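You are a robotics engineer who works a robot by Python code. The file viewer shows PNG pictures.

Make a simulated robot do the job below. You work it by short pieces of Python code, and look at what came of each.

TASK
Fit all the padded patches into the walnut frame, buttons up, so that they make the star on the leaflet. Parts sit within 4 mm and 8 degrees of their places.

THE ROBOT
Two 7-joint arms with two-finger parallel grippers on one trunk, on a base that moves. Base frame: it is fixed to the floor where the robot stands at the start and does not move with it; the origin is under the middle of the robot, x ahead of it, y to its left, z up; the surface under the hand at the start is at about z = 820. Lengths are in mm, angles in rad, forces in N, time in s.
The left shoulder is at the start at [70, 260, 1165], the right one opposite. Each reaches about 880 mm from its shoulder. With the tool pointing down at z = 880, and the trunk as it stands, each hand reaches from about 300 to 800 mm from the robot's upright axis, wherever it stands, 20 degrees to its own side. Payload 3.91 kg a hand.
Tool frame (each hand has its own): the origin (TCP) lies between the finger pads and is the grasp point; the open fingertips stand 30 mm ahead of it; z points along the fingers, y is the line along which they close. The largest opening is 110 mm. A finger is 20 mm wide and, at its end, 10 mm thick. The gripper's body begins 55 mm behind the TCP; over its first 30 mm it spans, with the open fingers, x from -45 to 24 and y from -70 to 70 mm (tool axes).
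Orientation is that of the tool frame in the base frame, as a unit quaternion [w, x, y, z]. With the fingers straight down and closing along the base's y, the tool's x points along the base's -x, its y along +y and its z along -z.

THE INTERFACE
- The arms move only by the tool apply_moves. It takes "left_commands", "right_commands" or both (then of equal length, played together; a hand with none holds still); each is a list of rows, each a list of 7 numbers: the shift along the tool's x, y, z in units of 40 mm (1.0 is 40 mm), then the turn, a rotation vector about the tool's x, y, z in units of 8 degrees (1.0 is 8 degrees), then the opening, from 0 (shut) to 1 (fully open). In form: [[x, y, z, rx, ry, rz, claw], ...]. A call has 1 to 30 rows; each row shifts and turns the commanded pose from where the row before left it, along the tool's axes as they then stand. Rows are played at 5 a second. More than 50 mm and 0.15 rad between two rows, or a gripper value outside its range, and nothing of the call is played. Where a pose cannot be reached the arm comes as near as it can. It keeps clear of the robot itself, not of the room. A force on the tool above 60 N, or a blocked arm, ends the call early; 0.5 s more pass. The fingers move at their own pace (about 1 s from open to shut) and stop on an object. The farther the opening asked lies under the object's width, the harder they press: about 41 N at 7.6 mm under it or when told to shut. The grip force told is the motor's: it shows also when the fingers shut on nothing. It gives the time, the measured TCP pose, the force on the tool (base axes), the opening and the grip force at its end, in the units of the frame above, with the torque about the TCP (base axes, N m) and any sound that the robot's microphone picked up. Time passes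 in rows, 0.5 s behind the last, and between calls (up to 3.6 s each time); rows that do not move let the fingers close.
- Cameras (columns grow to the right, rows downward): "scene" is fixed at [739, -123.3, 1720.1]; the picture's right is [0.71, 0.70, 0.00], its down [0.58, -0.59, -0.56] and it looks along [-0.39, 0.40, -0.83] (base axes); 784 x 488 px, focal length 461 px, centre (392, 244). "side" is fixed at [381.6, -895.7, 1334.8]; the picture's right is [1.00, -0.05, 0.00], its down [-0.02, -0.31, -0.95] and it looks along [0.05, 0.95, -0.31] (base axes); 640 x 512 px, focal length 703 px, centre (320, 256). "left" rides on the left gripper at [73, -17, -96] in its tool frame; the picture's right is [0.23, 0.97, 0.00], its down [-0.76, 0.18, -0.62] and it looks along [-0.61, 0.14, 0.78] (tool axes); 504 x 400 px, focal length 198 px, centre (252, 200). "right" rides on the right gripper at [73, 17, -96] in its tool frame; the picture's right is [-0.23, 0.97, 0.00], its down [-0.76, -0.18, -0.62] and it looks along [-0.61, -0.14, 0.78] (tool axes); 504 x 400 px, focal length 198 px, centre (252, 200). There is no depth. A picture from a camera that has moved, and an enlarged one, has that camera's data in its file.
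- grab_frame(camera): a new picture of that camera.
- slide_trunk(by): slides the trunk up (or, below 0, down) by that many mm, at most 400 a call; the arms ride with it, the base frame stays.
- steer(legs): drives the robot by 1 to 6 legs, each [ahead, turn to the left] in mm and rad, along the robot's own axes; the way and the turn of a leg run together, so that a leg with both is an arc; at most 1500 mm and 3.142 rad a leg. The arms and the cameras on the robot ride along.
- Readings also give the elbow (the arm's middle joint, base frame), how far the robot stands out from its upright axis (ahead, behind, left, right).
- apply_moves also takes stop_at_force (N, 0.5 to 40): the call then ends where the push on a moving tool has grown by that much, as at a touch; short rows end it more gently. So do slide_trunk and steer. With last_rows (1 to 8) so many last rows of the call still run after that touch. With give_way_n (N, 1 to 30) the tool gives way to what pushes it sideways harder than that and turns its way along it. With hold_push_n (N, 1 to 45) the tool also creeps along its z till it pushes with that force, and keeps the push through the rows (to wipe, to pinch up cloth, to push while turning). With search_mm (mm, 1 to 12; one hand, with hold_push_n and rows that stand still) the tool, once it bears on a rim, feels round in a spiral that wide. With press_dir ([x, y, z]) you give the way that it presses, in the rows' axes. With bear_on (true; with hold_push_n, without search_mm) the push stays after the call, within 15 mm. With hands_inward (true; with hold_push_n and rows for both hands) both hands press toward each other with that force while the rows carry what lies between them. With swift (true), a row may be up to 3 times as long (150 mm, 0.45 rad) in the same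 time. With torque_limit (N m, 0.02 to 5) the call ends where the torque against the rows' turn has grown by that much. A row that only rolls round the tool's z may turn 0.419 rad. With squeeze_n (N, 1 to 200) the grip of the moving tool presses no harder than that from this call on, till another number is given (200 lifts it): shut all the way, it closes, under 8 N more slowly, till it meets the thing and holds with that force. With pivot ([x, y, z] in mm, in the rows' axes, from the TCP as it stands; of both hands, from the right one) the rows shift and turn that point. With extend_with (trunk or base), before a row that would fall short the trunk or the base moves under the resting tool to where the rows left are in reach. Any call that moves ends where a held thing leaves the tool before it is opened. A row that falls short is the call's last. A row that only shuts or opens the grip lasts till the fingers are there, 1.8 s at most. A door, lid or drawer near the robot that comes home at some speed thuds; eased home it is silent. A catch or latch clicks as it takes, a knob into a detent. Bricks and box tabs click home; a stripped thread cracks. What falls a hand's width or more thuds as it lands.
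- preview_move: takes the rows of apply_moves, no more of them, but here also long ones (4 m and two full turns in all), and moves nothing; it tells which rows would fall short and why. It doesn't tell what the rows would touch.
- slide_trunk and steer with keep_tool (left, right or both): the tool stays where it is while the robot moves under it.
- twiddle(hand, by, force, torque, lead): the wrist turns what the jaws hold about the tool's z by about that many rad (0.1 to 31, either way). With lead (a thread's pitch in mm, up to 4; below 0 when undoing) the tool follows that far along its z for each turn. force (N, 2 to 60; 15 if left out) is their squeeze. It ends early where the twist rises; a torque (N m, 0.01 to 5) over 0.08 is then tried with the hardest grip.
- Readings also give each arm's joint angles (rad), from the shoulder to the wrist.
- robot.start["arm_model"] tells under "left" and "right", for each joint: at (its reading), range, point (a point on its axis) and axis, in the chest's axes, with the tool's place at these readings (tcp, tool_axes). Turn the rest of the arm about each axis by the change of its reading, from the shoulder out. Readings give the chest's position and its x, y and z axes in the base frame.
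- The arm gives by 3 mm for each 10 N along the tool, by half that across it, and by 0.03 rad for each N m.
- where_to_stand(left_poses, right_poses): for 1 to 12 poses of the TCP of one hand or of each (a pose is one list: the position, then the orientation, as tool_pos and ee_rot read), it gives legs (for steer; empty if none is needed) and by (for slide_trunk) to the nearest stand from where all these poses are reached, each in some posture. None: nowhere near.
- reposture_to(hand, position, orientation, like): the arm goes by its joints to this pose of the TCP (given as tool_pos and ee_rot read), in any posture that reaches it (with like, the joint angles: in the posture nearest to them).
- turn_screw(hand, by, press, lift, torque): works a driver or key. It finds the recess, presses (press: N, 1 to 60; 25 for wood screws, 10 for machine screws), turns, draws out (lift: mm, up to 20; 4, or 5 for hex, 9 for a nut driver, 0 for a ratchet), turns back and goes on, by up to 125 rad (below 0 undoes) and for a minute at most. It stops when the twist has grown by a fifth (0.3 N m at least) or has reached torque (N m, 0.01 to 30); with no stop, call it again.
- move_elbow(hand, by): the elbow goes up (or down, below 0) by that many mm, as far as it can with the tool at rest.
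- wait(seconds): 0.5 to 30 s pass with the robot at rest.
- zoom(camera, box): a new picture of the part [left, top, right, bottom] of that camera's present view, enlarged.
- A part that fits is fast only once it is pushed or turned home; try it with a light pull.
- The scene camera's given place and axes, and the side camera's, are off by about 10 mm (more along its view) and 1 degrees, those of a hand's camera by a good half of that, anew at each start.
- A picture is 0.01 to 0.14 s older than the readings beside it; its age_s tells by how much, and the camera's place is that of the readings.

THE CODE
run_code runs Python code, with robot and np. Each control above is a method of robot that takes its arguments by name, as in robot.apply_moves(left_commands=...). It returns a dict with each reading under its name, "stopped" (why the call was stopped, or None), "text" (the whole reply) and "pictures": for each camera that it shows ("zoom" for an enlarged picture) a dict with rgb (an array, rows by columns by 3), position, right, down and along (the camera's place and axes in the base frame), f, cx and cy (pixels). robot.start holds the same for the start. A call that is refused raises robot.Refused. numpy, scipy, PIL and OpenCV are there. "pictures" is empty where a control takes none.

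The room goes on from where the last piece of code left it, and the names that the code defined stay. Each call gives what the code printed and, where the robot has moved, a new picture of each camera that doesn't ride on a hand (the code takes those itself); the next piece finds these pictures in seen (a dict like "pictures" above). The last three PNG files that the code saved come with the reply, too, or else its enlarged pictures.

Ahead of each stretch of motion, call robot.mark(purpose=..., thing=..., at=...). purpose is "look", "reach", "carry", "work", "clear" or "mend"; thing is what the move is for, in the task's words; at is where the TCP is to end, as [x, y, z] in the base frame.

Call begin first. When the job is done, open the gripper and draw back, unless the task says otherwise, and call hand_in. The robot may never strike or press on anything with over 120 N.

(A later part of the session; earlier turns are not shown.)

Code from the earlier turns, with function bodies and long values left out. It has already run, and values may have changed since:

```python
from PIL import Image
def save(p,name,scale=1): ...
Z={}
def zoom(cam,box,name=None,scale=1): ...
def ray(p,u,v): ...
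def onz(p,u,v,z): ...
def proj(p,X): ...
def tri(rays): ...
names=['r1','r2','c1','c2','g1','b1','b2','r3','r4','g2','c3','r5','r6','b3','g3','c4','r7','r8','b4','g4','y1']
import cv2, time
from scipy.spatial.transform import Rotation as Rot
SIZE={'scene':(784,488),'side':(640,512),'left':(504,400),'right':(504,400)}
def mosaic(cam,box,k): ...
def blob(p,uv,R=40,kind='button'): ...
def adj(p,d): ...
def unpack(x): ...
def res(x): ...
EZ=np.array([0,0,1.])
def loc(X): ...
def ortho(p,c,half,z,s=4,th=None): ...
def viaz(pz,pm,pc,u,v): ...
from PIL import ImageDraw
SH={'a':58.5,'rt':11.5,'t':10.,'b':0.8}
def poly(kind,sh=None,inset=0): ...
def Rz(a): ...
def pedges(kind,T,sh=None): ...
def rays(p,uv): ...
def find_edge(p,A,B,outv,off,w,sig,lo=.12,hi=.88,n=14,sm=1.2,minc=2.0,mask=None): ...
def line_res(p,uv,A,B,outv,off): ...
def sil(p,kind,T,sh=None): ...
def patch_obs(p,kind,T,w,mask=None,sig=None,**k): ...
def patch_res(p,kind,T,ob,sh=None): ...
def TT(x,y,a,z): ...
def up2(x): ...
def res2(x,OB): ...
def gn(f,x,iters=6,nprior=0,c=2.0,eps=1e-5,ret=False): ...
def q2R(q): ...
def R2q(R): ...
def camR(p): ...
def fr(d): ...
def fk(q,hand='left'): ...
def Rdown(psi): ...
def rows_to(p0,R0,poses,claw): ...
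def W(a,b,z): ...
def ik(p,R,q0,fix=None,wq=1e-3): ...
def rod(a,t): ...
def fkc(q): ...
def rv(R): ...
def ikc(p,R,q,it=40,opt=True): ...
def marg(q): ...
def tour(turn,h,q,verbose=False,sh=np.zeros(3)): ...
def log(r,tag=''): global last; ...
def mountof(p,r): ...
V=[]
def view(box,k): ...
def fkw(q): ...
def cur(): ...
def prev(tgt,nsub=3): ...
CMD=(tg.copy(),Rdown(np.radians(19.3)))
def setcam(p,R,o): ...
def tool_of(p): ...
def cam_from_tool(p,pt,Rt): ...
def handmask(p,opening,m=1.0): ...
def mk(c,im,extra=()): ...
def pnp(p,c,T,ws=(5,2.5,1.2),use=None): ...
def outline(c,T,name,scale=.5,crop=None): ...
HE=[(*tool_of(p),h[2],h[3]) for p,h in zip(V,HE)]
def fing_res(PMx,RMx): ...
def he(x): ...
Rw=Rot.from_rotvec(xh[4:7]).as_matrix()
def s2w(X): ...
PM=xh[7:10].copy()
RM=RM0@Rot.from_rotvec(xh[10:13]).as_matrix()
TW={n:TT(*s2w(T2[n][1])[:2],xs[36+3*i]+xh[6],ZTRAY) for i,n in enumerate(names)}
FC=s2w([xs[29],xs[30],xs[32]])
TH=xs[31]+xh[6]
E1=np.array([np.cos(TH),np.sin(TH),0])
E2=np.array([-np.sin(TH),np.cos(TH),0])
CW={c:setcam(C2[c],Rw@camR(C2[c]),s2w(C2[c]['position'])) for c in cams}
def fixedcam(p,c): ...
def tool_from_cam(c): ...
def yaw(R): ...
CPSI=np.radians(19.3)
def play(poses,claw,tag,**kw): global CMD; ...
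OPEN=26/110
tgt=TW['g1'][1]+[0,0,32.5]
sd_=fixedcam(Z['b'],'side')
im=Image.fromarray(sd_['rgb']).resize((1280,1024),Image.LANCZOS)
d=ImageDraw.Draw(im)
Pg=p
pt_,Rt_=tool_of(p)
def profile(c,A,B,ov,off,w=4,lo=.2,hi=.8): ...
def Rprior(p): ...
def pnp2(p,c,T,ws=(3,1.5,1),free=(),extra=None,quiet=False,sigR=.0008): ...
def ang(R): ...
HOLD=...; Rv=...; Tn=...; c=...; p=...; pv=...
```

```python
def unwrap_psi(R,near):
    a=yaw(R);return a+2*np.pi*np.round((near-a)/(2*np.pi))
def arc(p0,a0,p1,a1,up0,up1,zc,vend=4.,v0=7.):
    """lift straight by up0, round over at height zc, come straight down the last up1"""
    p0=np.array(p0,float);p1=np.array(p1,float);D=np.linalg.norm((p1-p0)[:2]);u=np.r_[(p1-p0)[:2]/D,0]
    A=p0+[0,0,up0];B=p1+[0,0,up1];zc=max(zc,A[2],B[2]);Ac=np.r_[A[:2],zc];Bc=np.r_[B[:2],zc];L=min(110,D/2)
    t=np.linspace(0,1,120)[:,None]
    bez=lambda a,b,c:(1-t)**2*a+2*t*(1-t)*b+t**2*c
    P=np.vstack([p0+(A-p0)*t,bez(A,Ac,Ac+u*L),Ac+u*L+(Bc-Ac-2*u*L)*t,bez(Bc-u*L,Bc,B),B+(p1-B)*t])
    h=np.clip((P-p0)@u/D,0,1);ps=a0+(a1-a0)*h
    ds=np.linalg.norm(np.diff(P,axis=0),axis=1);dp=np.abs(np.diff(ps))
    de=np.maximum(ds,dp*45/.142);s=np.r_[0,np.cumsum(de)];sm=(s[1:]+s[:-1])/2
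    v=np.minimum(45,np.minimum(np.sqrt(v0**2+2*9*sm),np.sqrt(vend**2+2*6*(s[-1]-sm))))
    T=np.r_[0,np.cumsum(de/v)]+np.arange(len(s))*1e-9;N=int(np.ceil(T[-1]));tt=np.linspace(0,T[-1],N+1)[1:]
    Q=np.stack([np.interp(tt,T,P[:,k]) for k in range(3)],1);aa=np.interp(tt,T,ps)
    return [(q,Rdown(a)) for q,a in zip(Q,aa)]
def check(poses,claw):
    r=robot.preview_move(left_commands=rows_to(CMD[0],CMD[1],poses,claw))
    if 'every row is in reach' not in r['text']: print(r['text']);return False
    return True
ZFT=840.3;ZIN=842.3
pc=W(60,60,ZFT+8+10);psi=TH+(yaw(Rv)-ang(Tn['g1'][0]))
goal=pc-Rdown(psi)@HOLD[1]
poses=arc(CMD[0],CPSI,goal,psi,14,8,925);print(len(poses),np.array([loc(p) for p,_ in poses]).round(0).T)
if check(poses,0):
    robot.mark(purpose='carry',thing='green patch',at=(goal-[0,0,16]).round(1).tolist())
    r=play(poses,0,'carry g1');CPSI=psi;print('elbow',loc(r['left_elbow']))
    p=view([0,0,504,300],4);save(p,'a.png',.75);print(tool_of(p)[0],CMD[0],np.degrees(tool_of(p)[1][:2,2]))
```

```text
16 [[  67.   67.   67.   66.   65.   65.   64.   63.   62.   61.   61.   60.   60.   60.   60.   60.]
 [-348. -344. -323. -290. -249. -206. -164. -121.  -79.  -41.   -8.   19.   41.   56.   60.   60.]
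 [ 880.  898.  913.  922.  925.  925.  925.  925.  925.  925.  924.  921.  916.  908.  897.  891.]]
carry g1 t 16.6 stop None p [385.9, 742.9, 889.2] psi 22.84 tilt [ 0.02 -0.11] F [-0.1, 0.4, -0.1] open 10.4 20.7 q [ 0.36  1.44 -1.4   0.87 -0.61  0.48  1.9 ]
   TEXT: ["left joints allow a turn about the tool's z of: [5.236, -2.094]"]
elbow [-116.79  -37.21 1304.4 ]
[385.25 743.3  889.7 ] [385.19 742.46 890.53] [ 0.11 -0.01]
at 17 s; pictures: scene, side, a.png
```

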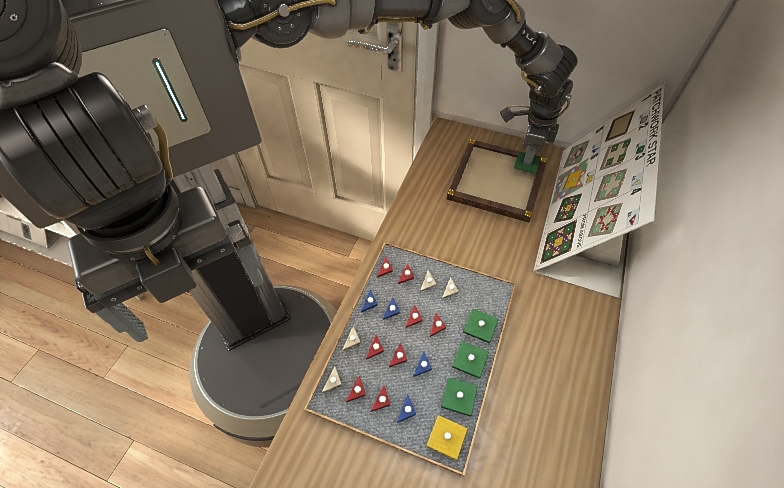

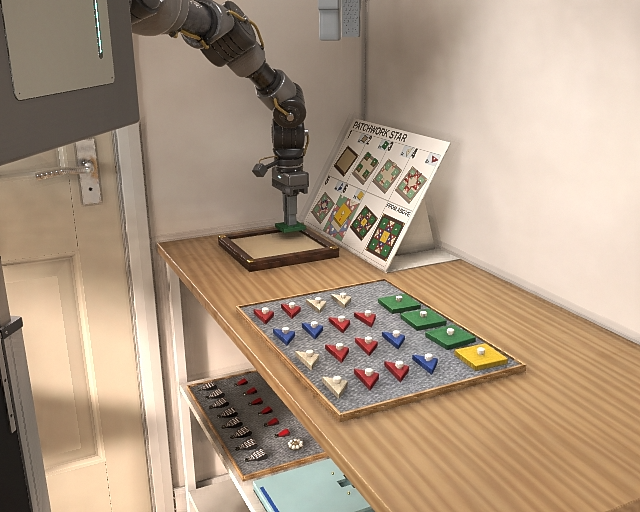

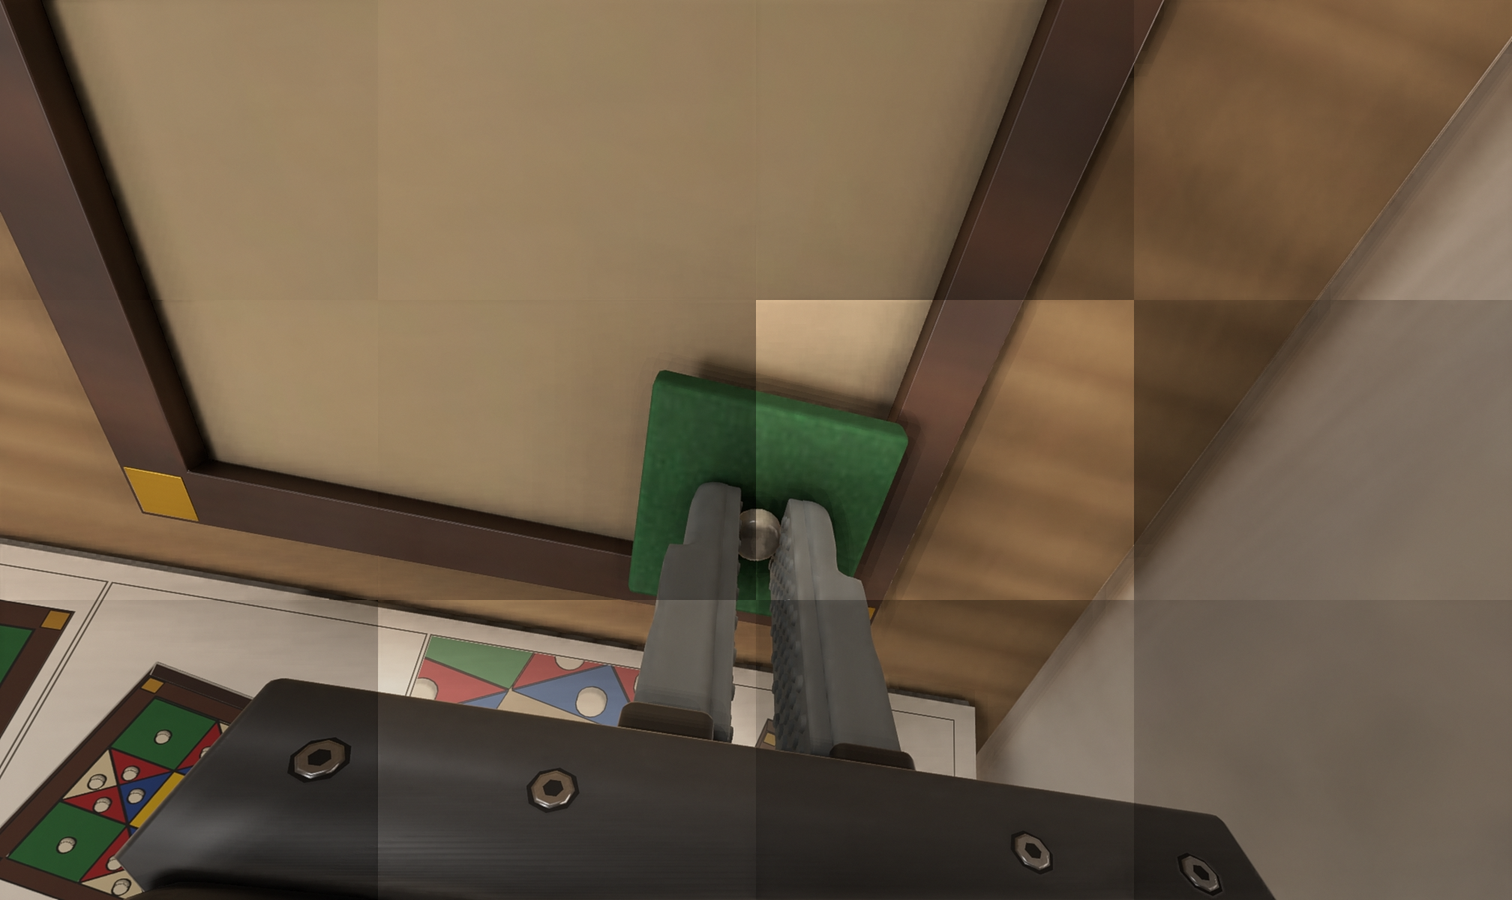

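```python
def equal(p):
    """even out the tiles' exposures"""
    im=p['rgb'].astype(np.float32);H,Wd=im.shape[:2];ny,nx=H//400,Wd//504;A=[];b=[];g=im.mean(2)+2
    for j in range(ny):
        for i in range(nx):
            if i+1<nx:
                a=np.zeros(nx*ny);a[j*nx+i]=1;a[j*nx+i+1]=-1;A.append(a);b.append(np.median(np.log(g[j*400:j*400+400,i*504+504]/g[j*400:j*400+400,i*504+503])))
            if j+1<ny:
                a=np.zeros(nx*ny);a[j*nx+i]=1;a[j*nx+i+nx]=-1;A.append(a);b.append(np.median(np.log(g[j*400+400,i*504:i*504+504]/g[j*400+399,i*504:i*504+504])))
    A.append(np.ones(nx*ny));b.append(0);k=np.exp(np.linalg.lstsq(np.array(A),np.array(b),rcond=None)[0]).reshape(ny,nx)
    q=dict(p);q['rgb']=np.clip(im*np.kron(k,np.ones((400,504)))[...,None],0,255).round().astype(np.uint8);return q
_view=view
def view(box,k): return equal(_view(box,k))
p=equal(p);Ph=p
FR=dict(hi=90.3,ho=107.8,zt=840.3,zf=832.3,hb=99.48,wb=7.2,zb=840.75)
FP=np.array([FC[0],FC[1],TH])
LUM=np.array([.4,.4,.2]);YEL=np.array([.5,.7,-1.0])
def fedges(o,FR,FP):
    """name -> A,B,outward,signal (falls outward), for a camera at o"""
    R=Rz(FP[2]);c=np.array([FP[0],FP[1],0]);out={}
    for k in range(4):
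        n=R@Rz(k*np.pi/2)[:,0];t=R@Rz(k*np.pi/2)[:,1];d=(o-c)@n
        L=lambda h,z,a,b:(c+n*h+t*a+z*EZ,c+n*h+t*b+z*EZ)
        if d<FR['hi']-12:
            out['ib',k]=(*L(FR['hi'],FR['zf'],-86,86),n+.3*EZ,LUM)
            if d<FR['hi']-40: out['it',k]=(*L(FR['hi'],FR['zt'],-86,86),n+.3*EZ,-LUM)
        elif d>FR['hi']+3: out['is',k]=(*L(FR['hi'],FR['zt'],-86,86),n-.3*EZ,YEL)
        if d<FR['ho']-5: out['ot',k]=(*L(FR['ho'],FR['zt'],-100,100),n+.3*EZ,-YEL)
        for s in(-1,1):
            for e in(-1,1):
                out['br',k,s,e]=(*L(FR['hb']+e*FR['wb'],FR['zb'],s*FR['hb']-5.5,s*FR['hb']+5.5),n*e+.01*EZ,YEL)
    return out
def frame_obs(c,FR,FP,w,mask=None,kinds=('ib','it','is','ot','br')):
    ob={}
    for key,(A,B,ov,sg) in fedges(np.array(c['position']),FR,FP).items():
        if key[0] not in kinds: continue
        uv=find_edge(c,A,B,ov,0,w,sg,lo=0,hi=1,n=4 if key[0]=='br' else 30,mask=mask,minc=1.5)
        if len(uv)>=2: ob[key]=uv
    return ob
def frame_res(c,FR,FP,ob,o0,det=False):
    E=fedges(o0,FR,FP);r={k:line_res(c,uv,*E[k][:3],0) for k,uv in ob.items()}
    return r if det else np.concatenate(list(r.values()))
def patchmask(c,im,kind,T,m=2.5):
    im=im.astype(np.uint8);q=poly(kind,inset=-m)
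    X=np.vstack([np.c_[q,np.full(len(q),z)] for z in(0,-SH['t'])])@T[0].T+T[1]
    if ((X-c['position'])@c['along']).min()>10: cv2.fillConvexPoly(im,cv2.convexHull(np.round(proj(c,X)).astype(np.int32)),1)
    return im>0
def held(pv,Rv): return (Rv@HOLD[0],pv+Rv@HOLD[1])
ch=cam_from_tool(Ph,CMD[0]+[0,.5,-.3],tool_of(Ph)[1])
mh=patchmask(ch,handmask(Ph,10.4,2),'g',held(*tool_from_cam(ch)),4)
views=[fixedcam(Z['sc_frame'],'scene'),fixedcam(Z['si_frame'],'side'),setcam(equal(V[0]),Rw@HE[0][3],s2w(HE[0][2])),ch]
keys=['hi','ho','zt','zf','wb']
def upf(x):
    F=dict(FR);F.update(dict(zip(keys,x[:5])));return F,[adj(v,x[5+6*i:11+6*i]) for i,v in enumerate(views)]
x=np.r_[[FR[k] for k in keys],np.zeros(24)];Rp=Rprior(Ph)
for w in (2.5,1.5,1.):
    F,cs=upf(x);O=[np.array(c['position']) for c in cs]
    obs_=[frame_obs(c,F,FP,w,mask=mk(c,mh) if i==3 else None) for i,c in enumerate(cs)]
    def f(x):
        F,cs=upf(x)
        return np.concatenate([frame_res(c,F,FP,ob,o)/(.15*w) for c,ob,o in zip(cs,obs_,O)]+[x[5:23]/np.tile([.5,.5,.5,.0005,.0005,.0005],3),x[23:26]/2,rv(Rp.T@camR(cs[3]))/.0008])
    x,r,sd=gn(f,x,3,nprior=24,ret=True)
F,cs=upf(x);print(F,sd[:5])
for c,ob,o in zip(cs,obs_,O):
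    print({k:(len(v),float(np.median(v).round(2)),float(np.std(v).round(2))) for k,v in frame_res(c,F,FP,ob,o,True).items() if k[0]!='br'})
pv,Rv=tool_from_cam(cs[3]);print(pv,CMD[0],np.degrees(rv(Rp.T@camR(cs[3]))),np.degrees(yaw(Rv)-TH));print(x[5:].reshape(4,6)*[1,1,1,57.3,57.3,57.3])
def draw(c,T={},F=None,name='a.png',scale=.75,crop=None,ob=None):
    im=Image.fromarray(c['rgb']).convert('RGB');d=ImageDraw.Draw(im);o=np.array(c['position'])
    def seg(A,B,col):
        X=A+(B-A)*np.linspace(0,1,12)[:,None];X=X[(X-o)@c['along']>25]
        if len(X)>1: d.line([tuple(u) for u in proj(c,X)-.5],fill=col,width=1)
    for n,t in T.items():
        for i,tb,(A,B),ov in sil(c,n[0],t):
            nn=np.cross(B-A,A-o);nn/=np.linalg.norm(nn);nn*=np.sign(nn@ov)*SH['b'];seg(A+nn,B+nn,(0,255,255))
    if F:
        for k,(A,B,_,_) in fedges(o,F,FP).items(): seg(A,B,(255,0,255))
    if ob is not None:
        for u in ob: d.ellipse([u[0]-2,u[1]-2,u[0]+1,u[1]+1],fill=(255,255,0))
    if crop: im=im.crop(crop)
    im.resize((int(im.width*scale),int(im.height*scale)),Image.LANCZOS).save(name)
draw(cs[3],{'g':held(pv,Rv)},F,crop=(0,0,1600,900),scale=1,ob=np.vstack(list(obs_[3].values())))
```

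```text
{'hi': np.float64(90.35792157037645), 'ho': np.float64(107.93625259921694), 'zt': np.float64(840.3017734942483), 'zf': np.float64(832.6519561007209), 'hb': 99.48, 'wb': np.float64(7.123969931723181), 'zb': 840.75} [0.02 0.02 0.02 0.03 0.01]
{('ib', 0): (29, -0.23, 0.41), ('ot', 0): (27, 0.22, 0.1), ('ib', 1): (25, 0.07, 0.03), ('it', 1): (25, -0.02, 0.05), ('ot', 1): (21, -0.03, 0.03), ('ib', 2): (24, -0.0, 0.64), ('it', 2): (11, 0.48, 0.4), ('ot', 2): (29, -0.21, 0.31), ('is', 3): (29, 0.08, 0.05)}
{('ib', 0): (27, 0.08, 0.05), ('it', 0): (30, -0.18, 0.05), ('ot', 0): (27, 0.07, 0.05), ('ib', 1): (29, -0.09, 0.04), ('it', 1): (30, 0.05, 0.03), ('ot', 1): (27, 0.01, 0.23), ('is', 2): (25, -0.0, 0.04), ('is', 3): (28, -0.04, 0.02)}
{('ib', 0): (30, -0.0, 0.04), ('it', 0): (30, 0.06, 0.03), ('ot', 0): (29, -0.0, 0.24), ('ib', 1): (29, 0.05, 0.07), ('it', 1): (29, -0.01, 0.02), ('ot', 1): (23, -0.07, 0.12), ('ot', 2): (4, 0.03, 0.1), ('is', 3): (17, -0.17, 0.27)}
{('ib', 0): (19, -0.04, 0.02), ('it', 0): (19, 0.02, 0.02), ('ot', 0): (19, -0.0, 0.03), ('ib', 1): (13, -0.07, 0.04), ('it', 1): (12, 0.09, 0.03), ('ot', 1): (4, -0.09, 0.46), ('ib', 3): (6, -0.18, 0.02), ('it', 3): (15, 0.19, 0.03), ('ot', 3): (9, -0.15, 0.02)}
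[385.14 742.56 891.07] [385.19 742.46 890.53] [-0.04 -0.04  0.04] 0.2234242593326369
[[-0.47 -1.02 -0.21 -0.05  0.03 -0.04]
 [-0.27  1.24 -0.77  0.05  0.01 -0.04]
 [-0.12 -0.06  0.25  0.03 -0.    0.01]
 [-0.2   0.23 -0.83 -0.04 -0.04  0.04]]
at 17 s; pictures: a.png
```

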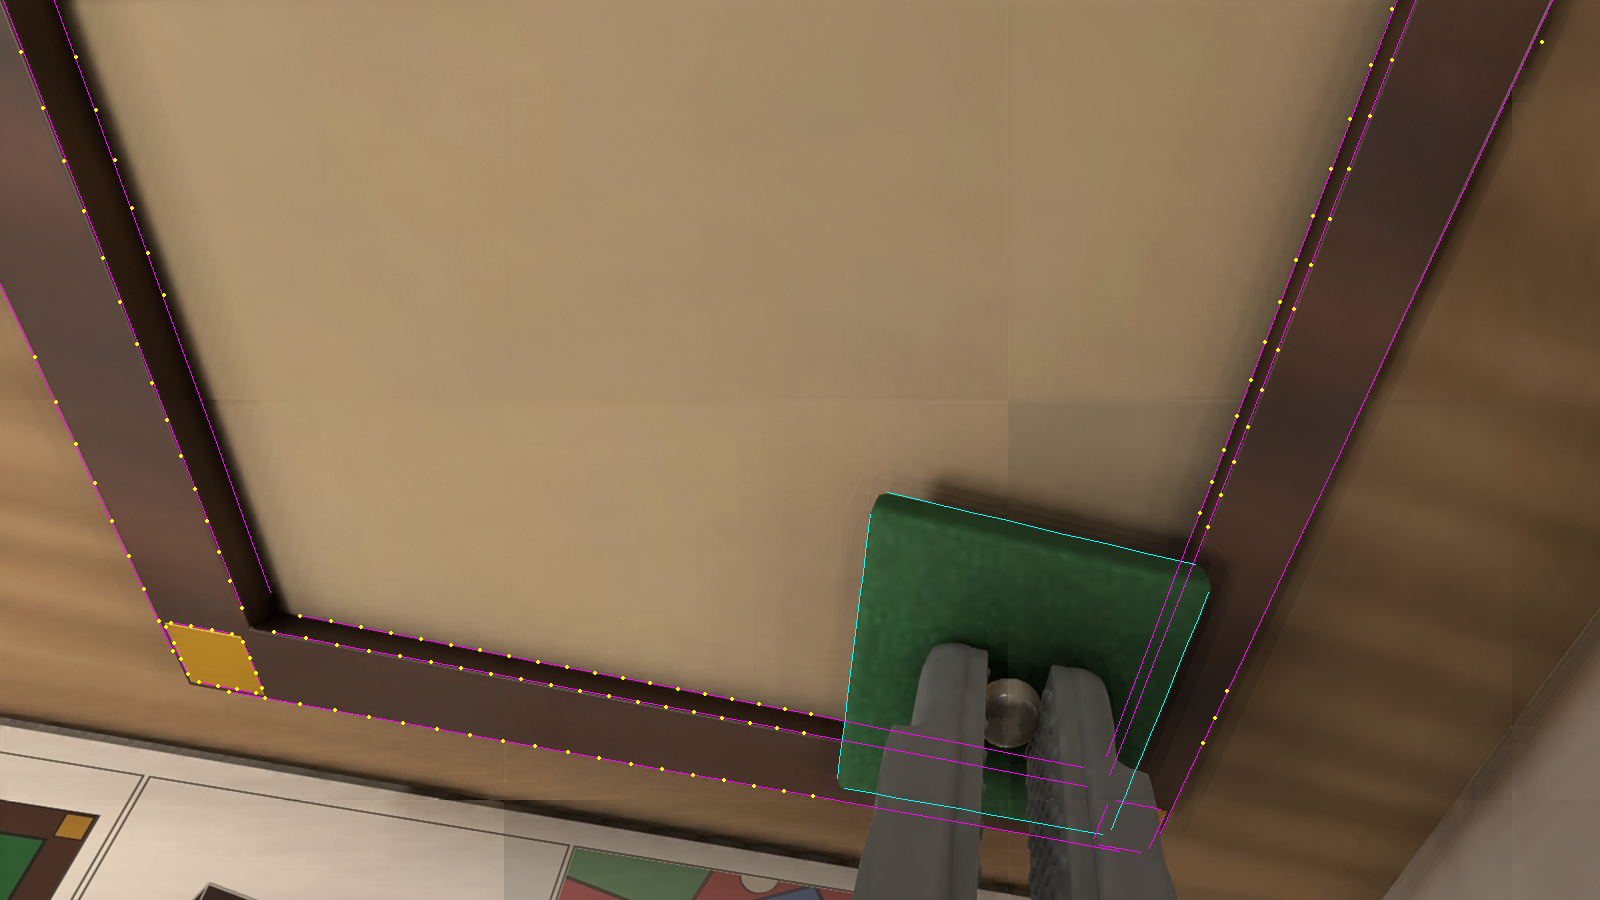

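```python
FR.update({k:float(F[k]) for k in keys});FR['zf']=832.5
PL={}   # placed patches
def fit_held(p,kind,H0,ws=(2,1),sig=None,quiet=False,full=False):
    c=setcam(p,RM,PM);im=handmask(p,p['rd']['left_opening'],1.5);H=H0
    for w in ws:
        ob=patch_obs(c,kind,H,w,mask=mk(c,im),n=30,lo=.04,hi=.96,sig=sig)
        def Hn(d): return (Rot.from_rotvec(d[3:]).as_matrix()@H0[0],H0[1]+d[:3])
        pr=np.array([1,1,.1,.002,.002,.03]) if not full else np.array([2,2,2,.05,.05,.05])
        f=lambda d:np.r_[patch_res(c,kind,Hn(d),ob)/(.15*w),d/pr]
        d,r,sd=gn(f,np.zeros(6),3,nprior=6,ret=True);H=Hn(d)
    if not quiet: print('held',[len(o[2]) for o in ob],'med',(np.median(np.abs(r[:-6]))*.15*w).round(3),'shift',d[:3],np.degrees(d[3:]))
    return H
def locate(p,kind=None,ws=(2,1.2,.8),pt0=None,quiet=False):
    c=cam_from_tool(p,CMD[0]+BIAS['frame'] if pt0 is None else pt0,tool_of(p)[1]);Rp=Rprior(p);o0=np.array(c['position'])
    for w in ws:
        im=handmask(p,p['rd']['left_opening'],2)
        if kind: im=patchmask(c,im,kind,held(*tool_from_cam(c)),3)
        for n,T in PL.items(): im=patchmask(c,im,n[0],T,.8)
        o=np.array(c['position']);ob=frame_obs(c,FR,FP,w,mask=mk(c,im))
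        def f(d):
            cc=adj(c,d);return np.concatenate([frame_res(cc,FR,FP,ob,o)/(.25*w),rv(Rp.T@camR(cc))/.001,(cc['position']-o0)/1.5])
        d,r,sd=gn(f,np.zeros(6),3,nprior=6,ret=True);c=adj(c,d)
    if not quiet:
        cnt={}
        for k,v in ob.items(): cnt[k[0]+str(k[1])]=cnt.get(k[0]+str(k[1]),0)+len(v)
        print('locate',cnt,'med',(np.median(np.abs(r))*.25*w).round(3),'dR',np.degrees(rv(Rp.T@camR(c))),'sd',sd[:3])
    return c
BIAS={'frame':np.zeros(3),'tray':np.array([0,.3,-.2])}
def lp(T): 
    l=loc(T[1]);return np.r_[l,(np.degrees(ang(T[0])-TH)+180)%360-180,np.degrees(T[0][:2,2])]
fit_held(Ph,'g',HOLD,full=True)
HOLD=fit_held(Ph,'g',HOLD)
c=locate(Ph,'g');pv,Rv=tool_from_cam(c);Tp=held(pv,Rv);print('piece',lp(Tp),'bias',pv-CMD[0])
def seat(Tp,a,b,al,press=.3,stop=4):
    """from the hover pose Tp to the place a,b,al"""
    global CPSI
    tgt=W(a,b,FR['zf']+SH['t']-press);da=(TH+np.radians(al)-ang(Tp[0])+np.pi)%(2*np.pi)-np.pi
    R1=Rz(da)@CMD[1];hv=HOLD[1]
    goal=CMD[0]+CMD[1]@hv+(tgt-Tp[1])-R1@hv
    dz=CMD[0][2]-goal[2];top=FR['zf']+SH['t']+(SH['t'] if PL else 8)+1.5   # patch top as its bottom nears the others' tops
    zs=[];z=0.;free=max(Tp[1][2]-top,0)
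    n0=max(2,int(np.ceil(free/3.5)));zs=list(np.linspace(0,free,n0+1)[1:])
    n1=int(np.ceil((dz-free)/2.2));zs+=list(np.linspace(free,dz,n1+1)[1:])
    poses=[]
    for i,z in enumerate(zs):
        s=min(1,(i+1)/max(1,n0-1))
        poses.append((np.r_[CMD[0][:2]+(goal-CMD[0])[:2]*s,CMD[0][2]-z],Rz(da*s)@CMD[1]))
    print('corr',(tgt-Tp[1])@np.array([E1,E2,EZ]).T,np.degrees(da).round(2),len(poses))
    CPSI+=da
    return play(poses,0,'seat',stop_at_force=stop)
if np.abs(lp(Tp)[:2]-60).max()<1.5:
    r=seat(Tp,60.1,60.1,0,press=0)
    p=view([0,0,378,300],4);Ps=p
    H=fit_held(p,'g',HOLD);c=locate(p,'g');pv,Rv=tool_from_cam(c);Tp=(Rv@H[0],pv+Rv@H[1]);print('piece',lp(Tp),'bias',pv-CMD[0])
    draw(c,{'g':Tp},FR,crop=(700,400,1400,900),scale=1.6)
```

```text
held [16, 30, 30] med 0.012 shift [ 0.25  0.07 -0.58] [ 0.66 -0.14  0.03]
held [16, 30, 30] med 0.028 shift [ 0.11  0.02 -0.17] [-0.    0.03 -0.02]
locate {'ib0': 19, 'it0': 19, 'ot0': 19, 'br0': 8, 'ib1': 14, 'it1': 12, 'ot1': 4, 'ib3': 7, 'it3': 15, 'ot3': 10, 'br3': 8} med 0.05 dR [-0.05 -0.04  0.03] sd [0.15 0.15 0.14]
piece [ 59.9   60.11 859.01   0.18  -0.25  -0.05] bias [-0.11  0.09  0.53]
corr [  0.2   -0.01 -16.66] -0.18 8
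seat t 18.5 stop None p [385.0, 743.4, 875.7] psi 22.84 tilt [ 0.02 -0.11] F [-0.2, -1.0, 1.5] open 10.4 20.6 q [ 0.36  1.39 -1.4   0.8  -0.6   0.49  1.88]
   TEXT: ["left joints allow a turn about the tool's z of: [5.236, -2.269]"]
held [16, 30, 30] med 0.021 shift [-0.02  0.01 -0.1 ] [-0.02  0.02 -0.01]
locate {'ib0': 20, 'it0': 20, 'ot0': 20, 'br0': 8, 'ib1': 12, 'it1': 11, 'ot1': 4, 'ib3': 7, 'it3': 10, 'ot3': 5, 'br3': 8} med 0.046 dR [-0.07 -0.    0.02] sd [0.15 0.15 0.15]
piece [ 60.26  60.54 843.3    0.18  -0.14  -0.02] bias [-0.1   0.57  1.39]
at 19 s; pictures: scene, side, a.png
```

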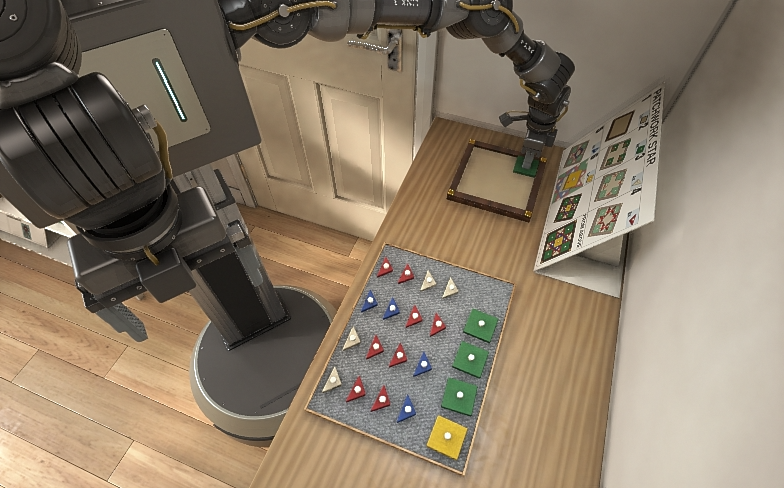

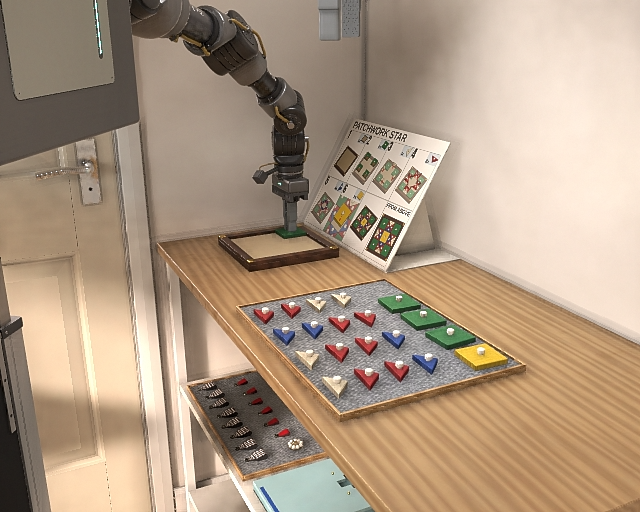

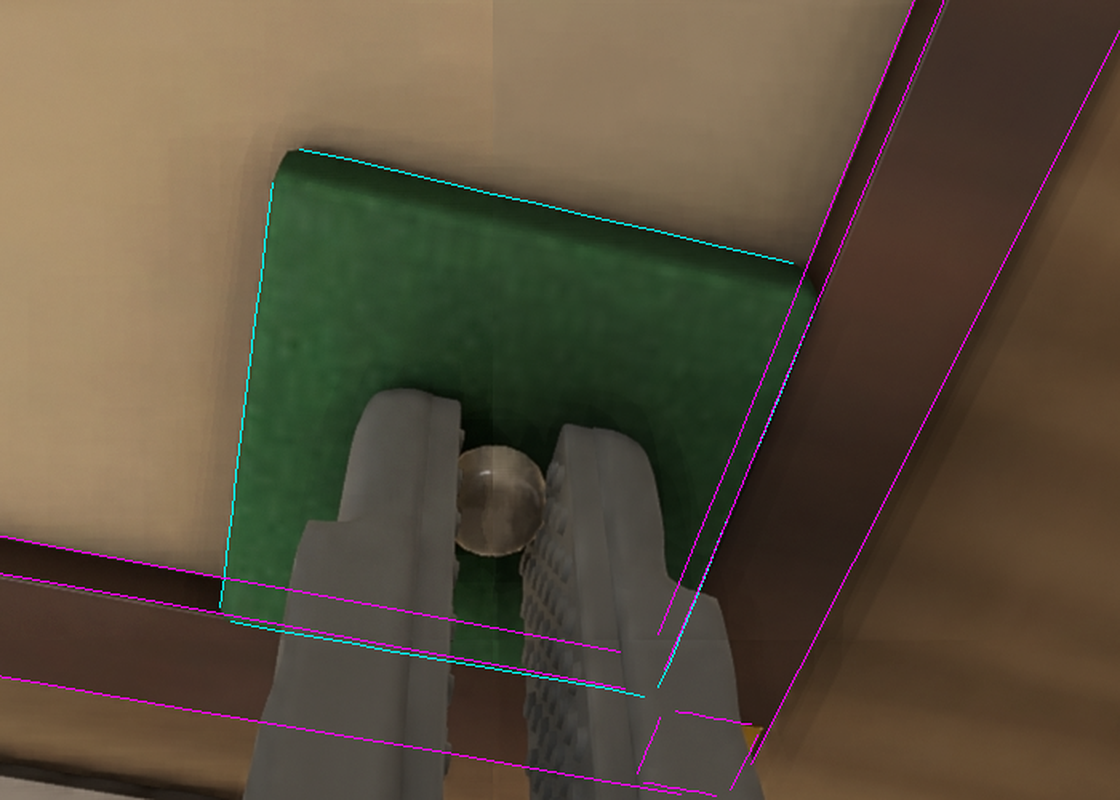

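```python
CF={'scene':cs[0],'side':cs[1]}
def fz_(cam,X,half=None):
    W_,H_=SIZE[cam];u,v=proj(setcam(dict(f=CW[cam]['f']/4,cx=W_/2,cy=H_/2),camR(CF[cam]),CF[cam]['position']),X).round()
    hw,hh=(64,40) if cam=='scene' else (53,42)
    p=zoom(cam,[int(u-hw),int(v-hh),int(u+hw),int(v+hh)]);return setcam(p,camR(CF[cam]),CF[cam]['position'])
a=fz_('side',W(40,40,842));b=fz_('scene',W(10,10,842))
T=Tp
for w in(2,1):
    oa=patch_obs(a,'g',T,w,n=20);ob=patch_obs(b,'g',T,w,n=20)
    Tn=lambda d:(Rz(d[3])@Tp[0],Tp[1]+d[:3])
    d,r,sd=gn(lambda d:np.r_[patch_res(a,'g',Tn(d),oa)/.15,patch_res(b,'g',Tn(d),ob)/.15,patch_res(c,'g',Tn(d),patch_obs(c,'g',Tp,1,mask=mk(c,handmask(p,10.4,2)),n=10))/.15],np.zeros(4),3,ret=True);T=Tn(d)
print(lp(T),sd,np.median(np.abs(r))*.15)
a['rgb']=cv2.resize(a['rgb'],None,fx=3,fy=3,interpolation=cv2.INTER_CUBIC);a['f']*=3;a['cx']*=3;a['cy']*=3
draw(a,{'g':T},FR,'a.png',1,crop=(600,450,1600,950))
Image.fromarray(a['rgb']).crop((600,450,1600,950)).save('b.png')
```

```text
[ 60.57  60.57 842.89   0.19  -0.14  -0.02] [0.02 0.03 0.03 0.  ] 0.0975382289486162
at 19 s; pictures: a.png, b.png
```

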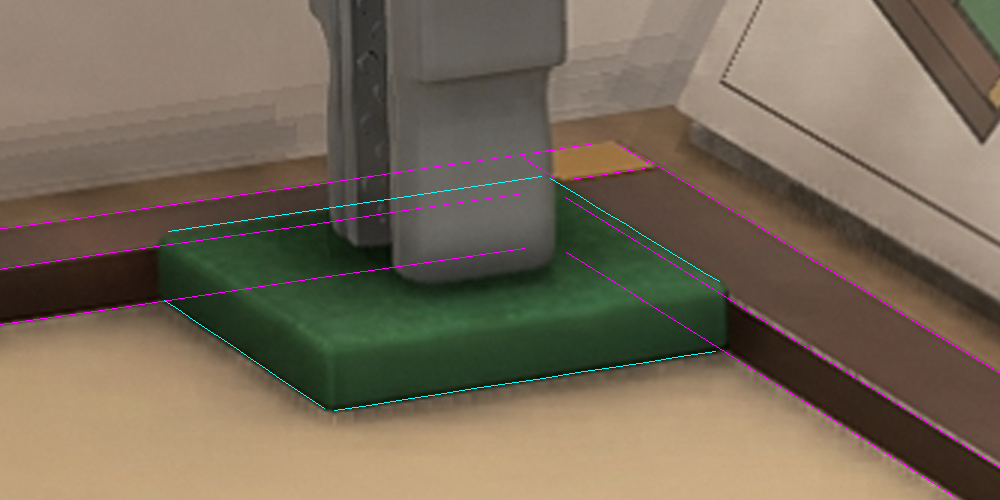

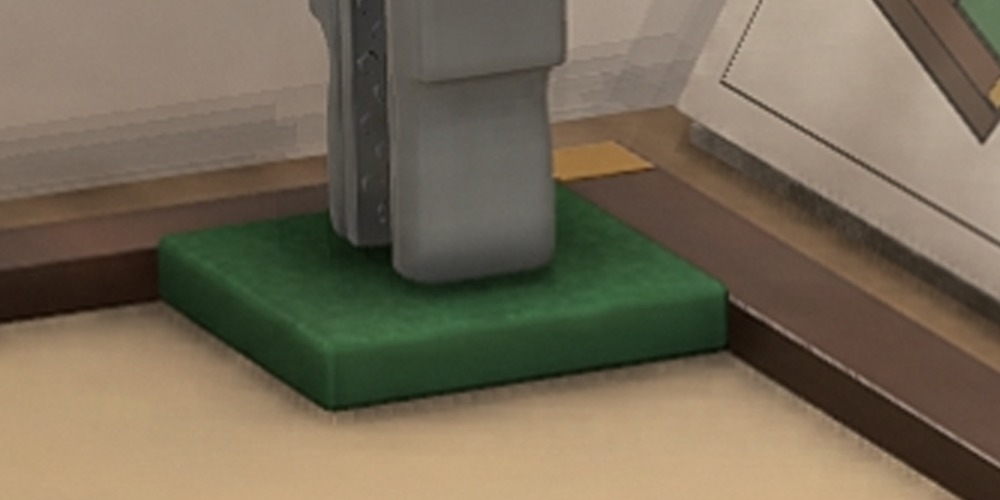

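```python
ZIN=842.9;FR['zf']=832.7
TRAY={n:TW[n] for n in names if n!='g1'}
COL={'g':'green patch','c':'cream patch','r':'red patch','b':'blue patch','y':'yellow patch'}
CUR='g1';CURT=TT(*T[1][:2],ang(T[0]),ZIN);HIST={}
def rel(lift=False):
    robot.mark(purpose='clear',thing=COL[CUR[0]],at=CMD[0].round(1).tolist())
    play([CMD],[OPEN],'let go')
    PL[CUR]=CURT
def pick(n,g,off=0.):
    """g: hand's turn against the patch, degrees; off: where the button sits along the tool's x"""
    global CPSI,HOLD,CUR
    T=TRAY[n];psi=ang(T[0])+np.radians(g);R=Rdown(psi)
    tgt=T[1]+[0,0,32.6]-R[:,0]*off;goal=tgt-BIAS['tray']
    poses=arc(CMD[0],CPSI,goal,psi,12,14,915,vend=3)+[(goal,R)]*2;claw=[OPEN]*(len(poses)-1)+[0]
    assert len(poses)<=30,len(poses)
    assert check(poses,claw)
    robot.mark(purpose='reach',thing=COL[n[0]],at=tgt.round(1).tolist())
    r=play(poses,claw,'pick '+n,squeeze_n=20);CPSI=psi;CUR=n
    assert r['stopped'] is None and 9<r['left_opening']<12.5
    return look_pick(n)
def look_pick(n):
    global HOLD,Pp
    p=view([0,0,504,200],4);Pp=p
    c,Tn=pnp3(p,cam_from_tool(p,CMD[0]+BIAS['tray'],tool_of(p)[1]),TRAY,n)
    pv,Rv=tool_from_cam(c);HOLD=(Rv.T@Tn[n][0],Rv.T@(Tn[n][1]-pv))
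    print('bias',pv-CMD[0],'moved',Tn[n][1]-TRAY[n][1],np.degrees(ang(Tn[n][0])-ang(TRAY[n][0])).round(2),'in hand',HOLD[1])
    HIST[n]=dict(tb=pv-CMD[0],psi=CPSI,H=HOLD)
    return c,Tn
def pnp3(p,c,T,nf,ws=(3,1.5,1)):
    im=handmask(p,p['rd']['left_opening'],2.0);Rp=Rprior(p);o0=np.array(c['position'])
    T={n:t for n,t in T.items() if np.linalg.norm(t[1]-T[nf][1])<200}
    for w in ws:
        m=mk(c,im);OB={n:patch_obs(c,n[0],T[n],w,mask=m,n=30 if n==nf else 12,lo=.05,hi=.95) for n in T}
        OB={n:o for n,o in OB.items() if o}
        Tn=lambda n,d:(Rz(d[8])@T[n][0],T[n][1]+[d[6],d[7],0]) if n==nf else T[n]
        def f(d):
            cc=adj(c,d[:6])
            return np.concatenate([patch_res(cc,n[0],Tn(n,d),o)/(.2*w) for n,o in OB.items()]+[rv(Rp.T@camR(cc))/.0005,(cc['position']-o0)/.6,d[6:]/5])
        d,r,sd=gn(f,np.zeros(9),3,nprior=9,ret=True);c=adj(c,d[:6]);T={n:Tn(n,d) for n in T}
    print('pnp med',(np.median(np.abs(r))*.2*w).round(3),'dR',np.degrees(rv(Rp.T@camR(c))),{n:sum(len(u[2]) for u in o) for n,o in OB.items()})
    return c,T
def fit_held(p,kind,H0,ws=(2,1),sig=None,quiet=False,full=False):
    c=setcam(p,RM,PM);im=handmask(p,p['rd']['left_opening'],1.5);H=H0
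    for w in ws:
        ob=patch_obs(c,kind,H,w,mask=mk(c,im),n=30,lo=.04,hi=.96,sig=sig)
        def Hn(d): return (Rot.from_rotvec(d[3:]).as_matrix()@H0[0],H0[1]+d[:3])
        pr=np.array([1,1,.005,.0003,.0003,.03]) if not full else np.array([2,2,2,.05,.05,.05])
        f=lambda d:np.r_[patch_res(c,kind,Hn(d),ob)/(.15*w),d/pr]
        d,r,sd=gn(f,np.zeros(6),3,nprior=6,ret=True);H=Hn(d)
    if not quiet: print('held',[len(o[2]) for o in ob],'med',(np.median(np.abs(r[:-6]))*.15*w).round(3),'shift',d[:3],np.degrees(d[3:]))
    return H
DZH=0.25
def carry(a,b,al):
    global CPSI,GOAL
    n=CUR;GOAL=(a,b,al)
    now=ang(CMD[1]@HOLD[0]);psi=CPSI+(TH+np.radians(al)-now)   # al is not wrapped: it gives the way round
    R=Rdown(psi);goal=W(a,b,ZIN+15)-R@HOLD[1]-BIAS['frame']
    poses=arc(CMD[0],CPSI,goal,psi,20,12,925)
    assert len(poses)<=30,len(poses)
    assert check(poses,0)
    robot.mark(purpose='carry',thing=COL[n[0]],at=(goal-[0,0,15]).round(1).tolist())
    r=play(poses,0,'carry '+n);CPSI=psi;TRAY.pop(n,None)
    assert r['stopped'] is None
    print('elbow',loc(r['left_elbow']).round(0))
    return look_hover()
def look_hover():
    global HOLD,Ph,TP
    n=CUR;p=view([0,0,504,300],4);Ph=p
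    H=fit_held(p,n[0],(HOLD[0],HIST[n]['H'][1]+[0,0,DZH]));HOLD=H
    c=locate(p,n[0]);pv,Rv=tool_from_cam(c);TP=held(pv,Rv);print('hover',lp(TP),'bias',pv-CMD[0]);HIST[n]['hb']=pv-CMD[0]
    return c
def seat(a,b,al,press=.3,stop=4):
    global CPSI
    Tp=TP;tgt=W(a,b,ZIN-press);da=(TH+np.radians(al)-ang(Tp[0])+np.pi)%(2*np.pi)-np.pi
    R1=Rz(da)@CMD[1];hv=HOLD[1]
    goal=CMD[0]+CMD[1]@hv+(tgt-Tp[1])-R1@hv
    dz=CMD[0][2]-goal[2];free=max(Tp[1][2]-(ZIN+11.5),0)
    zs=list(np.linspace(0,free,3)[1:])+list(np.linspace(free,dz,int(np.ceil((dz-free)/2.2))+1)[1:])
    poses=[]
    for i,z in enumerate(zs):
        s=min(1,(i+1)/1.5)
        poses.append((np.r_[CMD[0][:2]+(goal-CMD[0])[:2]*s,CMD[0][2]-z],Rz(da*s)@CMD[1]))
    print('corr',(tgt-Tp[1])@np.array([E1,E2,EZ]).T,np.degrees(da).round(2),len(poses))
    CPSI+=da
    r=play(poses,0,'seat',stop_at_force=stop)
    return look_seat()
def look_seat():
    global CURT,Ps
    n=CUR;p=view([0,0,504,300],4);Ps=p
    H=fit_held(p,n[0],HOLD,ws=(1.,.7));c=locate(p,n[0]);pv,Rv=tool_from_cam(c);T=(Rv@H[0],pv+Rv@H[1]);print('seated',lp(T),'bias',pv-CMD[0])
    o=np.array(c['position']);X=o+(T[1]-o)*(ZIN-4-o[2])/(T[1][2]-4-o[2])
    CURT=TT(X[0],X[1],ang(T[0]),ZIN);print('  if flat on the floor',lp(CURT)[[0,1,3]]);HIST[n]['sb']=pv-CMD[0]
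    return c
def show(c,T=None,name='a.png',scale=1.2):
    draw(c,T or {},None,name,scale,crop=(560,300,1460,900))
rel()
c,Tn=pick('g2',0)
c=carry(-60.2,60.2,0)
draw(c,{**PL,'g2':TP},FR,crop=(200,0,1800,900),scale=.8)
```

```text
let go t 19.1 stop None p [385.9, 742.7, 875.7] psi 22.60 tilt [ 0.02 -0.11] F [0.4, 0.3, 1.4] open 26.3 0.1 q [ 0.36  1.39 -1.41  0.79 -0.6   0.5   1.88]
   TEXT: ["left joints allow a turn about the tool's z of: [5.236, -2.269]"]
pick g2 t 24.0 stop None p [580.8, 296.9, 869.7] psi 18.89 tilt [-0.13  0.09] F [-1.2, -0.5, 0.5] open 10.3 20.3 q [ 0.91  0.87 -1.28  1.33 -1.24 -0.34  2.5 ]
   TEXT: ["left joints allow a turn about the tool's z of: [5.934, -0.524]"]
pnp med 0.088 dR [ 0.   -0.04 -0.03] {'c2': 36, 'r4': 20, 'g2': 76, 'b3': 3, 'g3': 48, 'g4': 30}
bias [-0.44  0.79  0.97] moved [-0.25  0.7   0.  ] -0.08 in hand [-0.37  0.08 33.77]
carry g2 t 25.9 stop stopped in row 8 (left hand): the held thing left the tool; the commanded pose is now the measured one p [496.8, 407.5, 924.1] psi 19.92 tilt [0.26 0.51] F [0.6, 0.3, 0.3] open 0.1 13.4 q [ 0.78  1.27 -1.22  1.73 -1.19 -0.28  2.55]
   TEXT: ["left joints allow a turn about the tool's z of: [5.585, -0.349]", 'stopped in row 8 (left hand): the held thing left the tool; the commanded pose is now the measured one']
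Traceback (most recent call last):
  File "code32", line 99, in <module>
    c=carry(-60.2,60.2,0)
  File "code32", line 64, in carry
    assert r['stopped'] is None
           ^^^^^^^^^^^^^^^^^^^^
AssertionError
at 26 s; pictures: scene, side, 141_zoom.png, 142_zoom.png, 143_zoom.png
```

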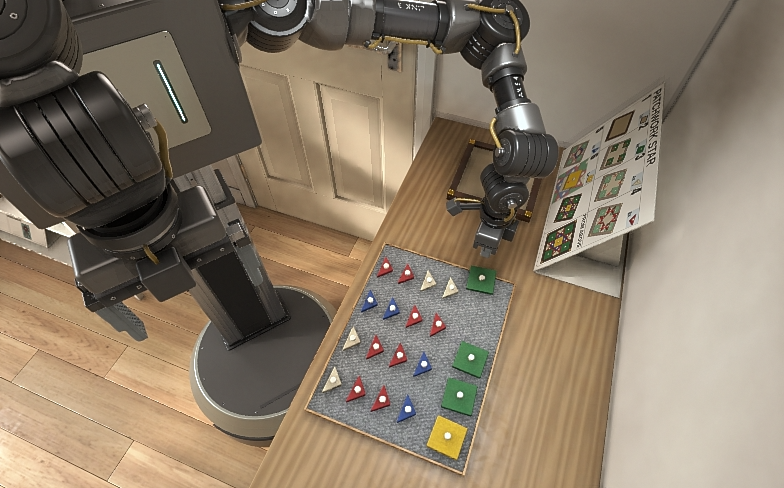

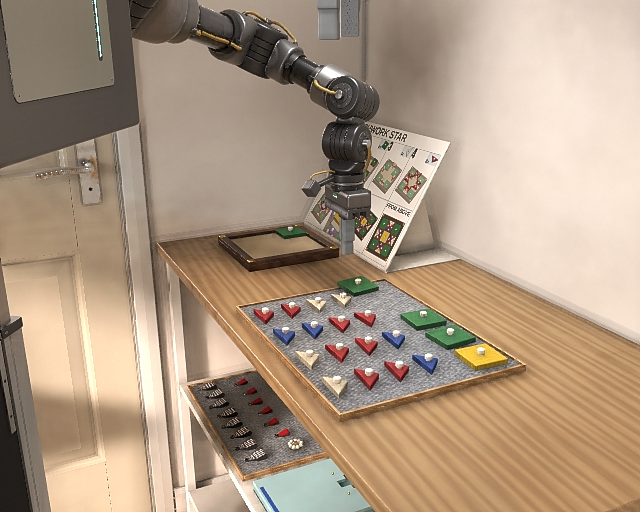

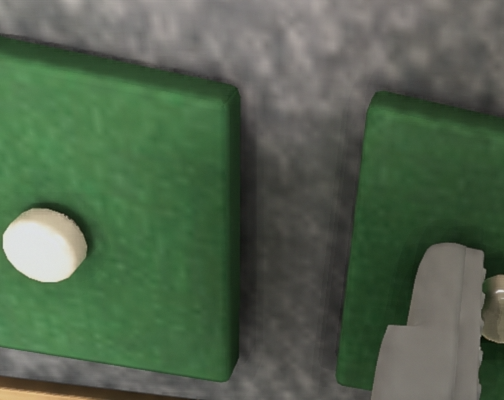

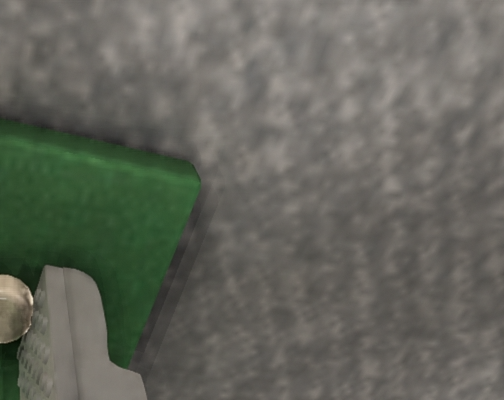

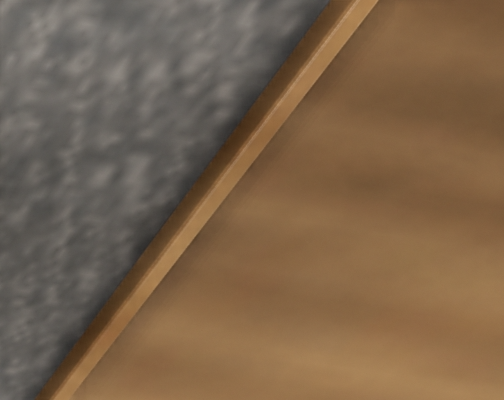

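```python
print(last['text'])
zoom('side',[305,240,411,325],'a',2)
zoom('scene',[420,245,548,325],'b',1.6)
draw(Pp,{},None,'c.png',1.6,crop=(700,400,1400,800)) if False else Image.fromarray(Pp['rgb'][450:800,750:1300]).resize((1100,700),Image.LANCZOS).save('c.png')
```

```text
time_s: 25.9
left_tool_pos: [496.8, 407.5, 924.1]
left_ee_rot: [0.003, -0.173, 0.985, 0.004]
left_contact_force: [0.6, 0.3, 0.3]
left_torque: [0.04, 0.02, 0.01]
left_opening: 0.1
left_gripper_force: 13.4
left_joint angles: [0.775, 1.269, -1.215, 1.731, -1.192, -0.284, 2.548]
left_elbow: [329.3, 548.4, 1280.1]
right_tool_pos: [445.5, -112.3, 1341.6]
right_ee_rot: [-0.002, 0.131, 0.991, 0.0]
right_contact_force: [0.2, -0.3, 1.0]
right_torque: [0.01, 0.02, 0.0]
right_opening: 110.2
right_gripper_force: 0.1
right_joint angles: [2.372, -0.028, -1.915, 1.639, -1.134, 0.775, -3.011]
right_elbow: [271.2, -300.3, 1640.1]
left joints allow a turn about the tool's z of: [5.585, -0.349]
trunk travel left (down, up): [-883.0, 57.0]
robot x, y, heading: [-2.7, 0.5, -0.26]
stands out: [508.0, 284.0, 683.0, 323.0]
chest position: [3.7, -0.9, 1373.1]
chest axes: [[0.966, -0.2584, -0.0025], [0.2584, 0.966, 0.0007], [0.0022, -0.0013, 1.0]]
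stopped in row 8 (left hand): the held thing left the tool; the commanded pose is now the measured one
at 26 s; pictures: a.png, b.png, c.png
```

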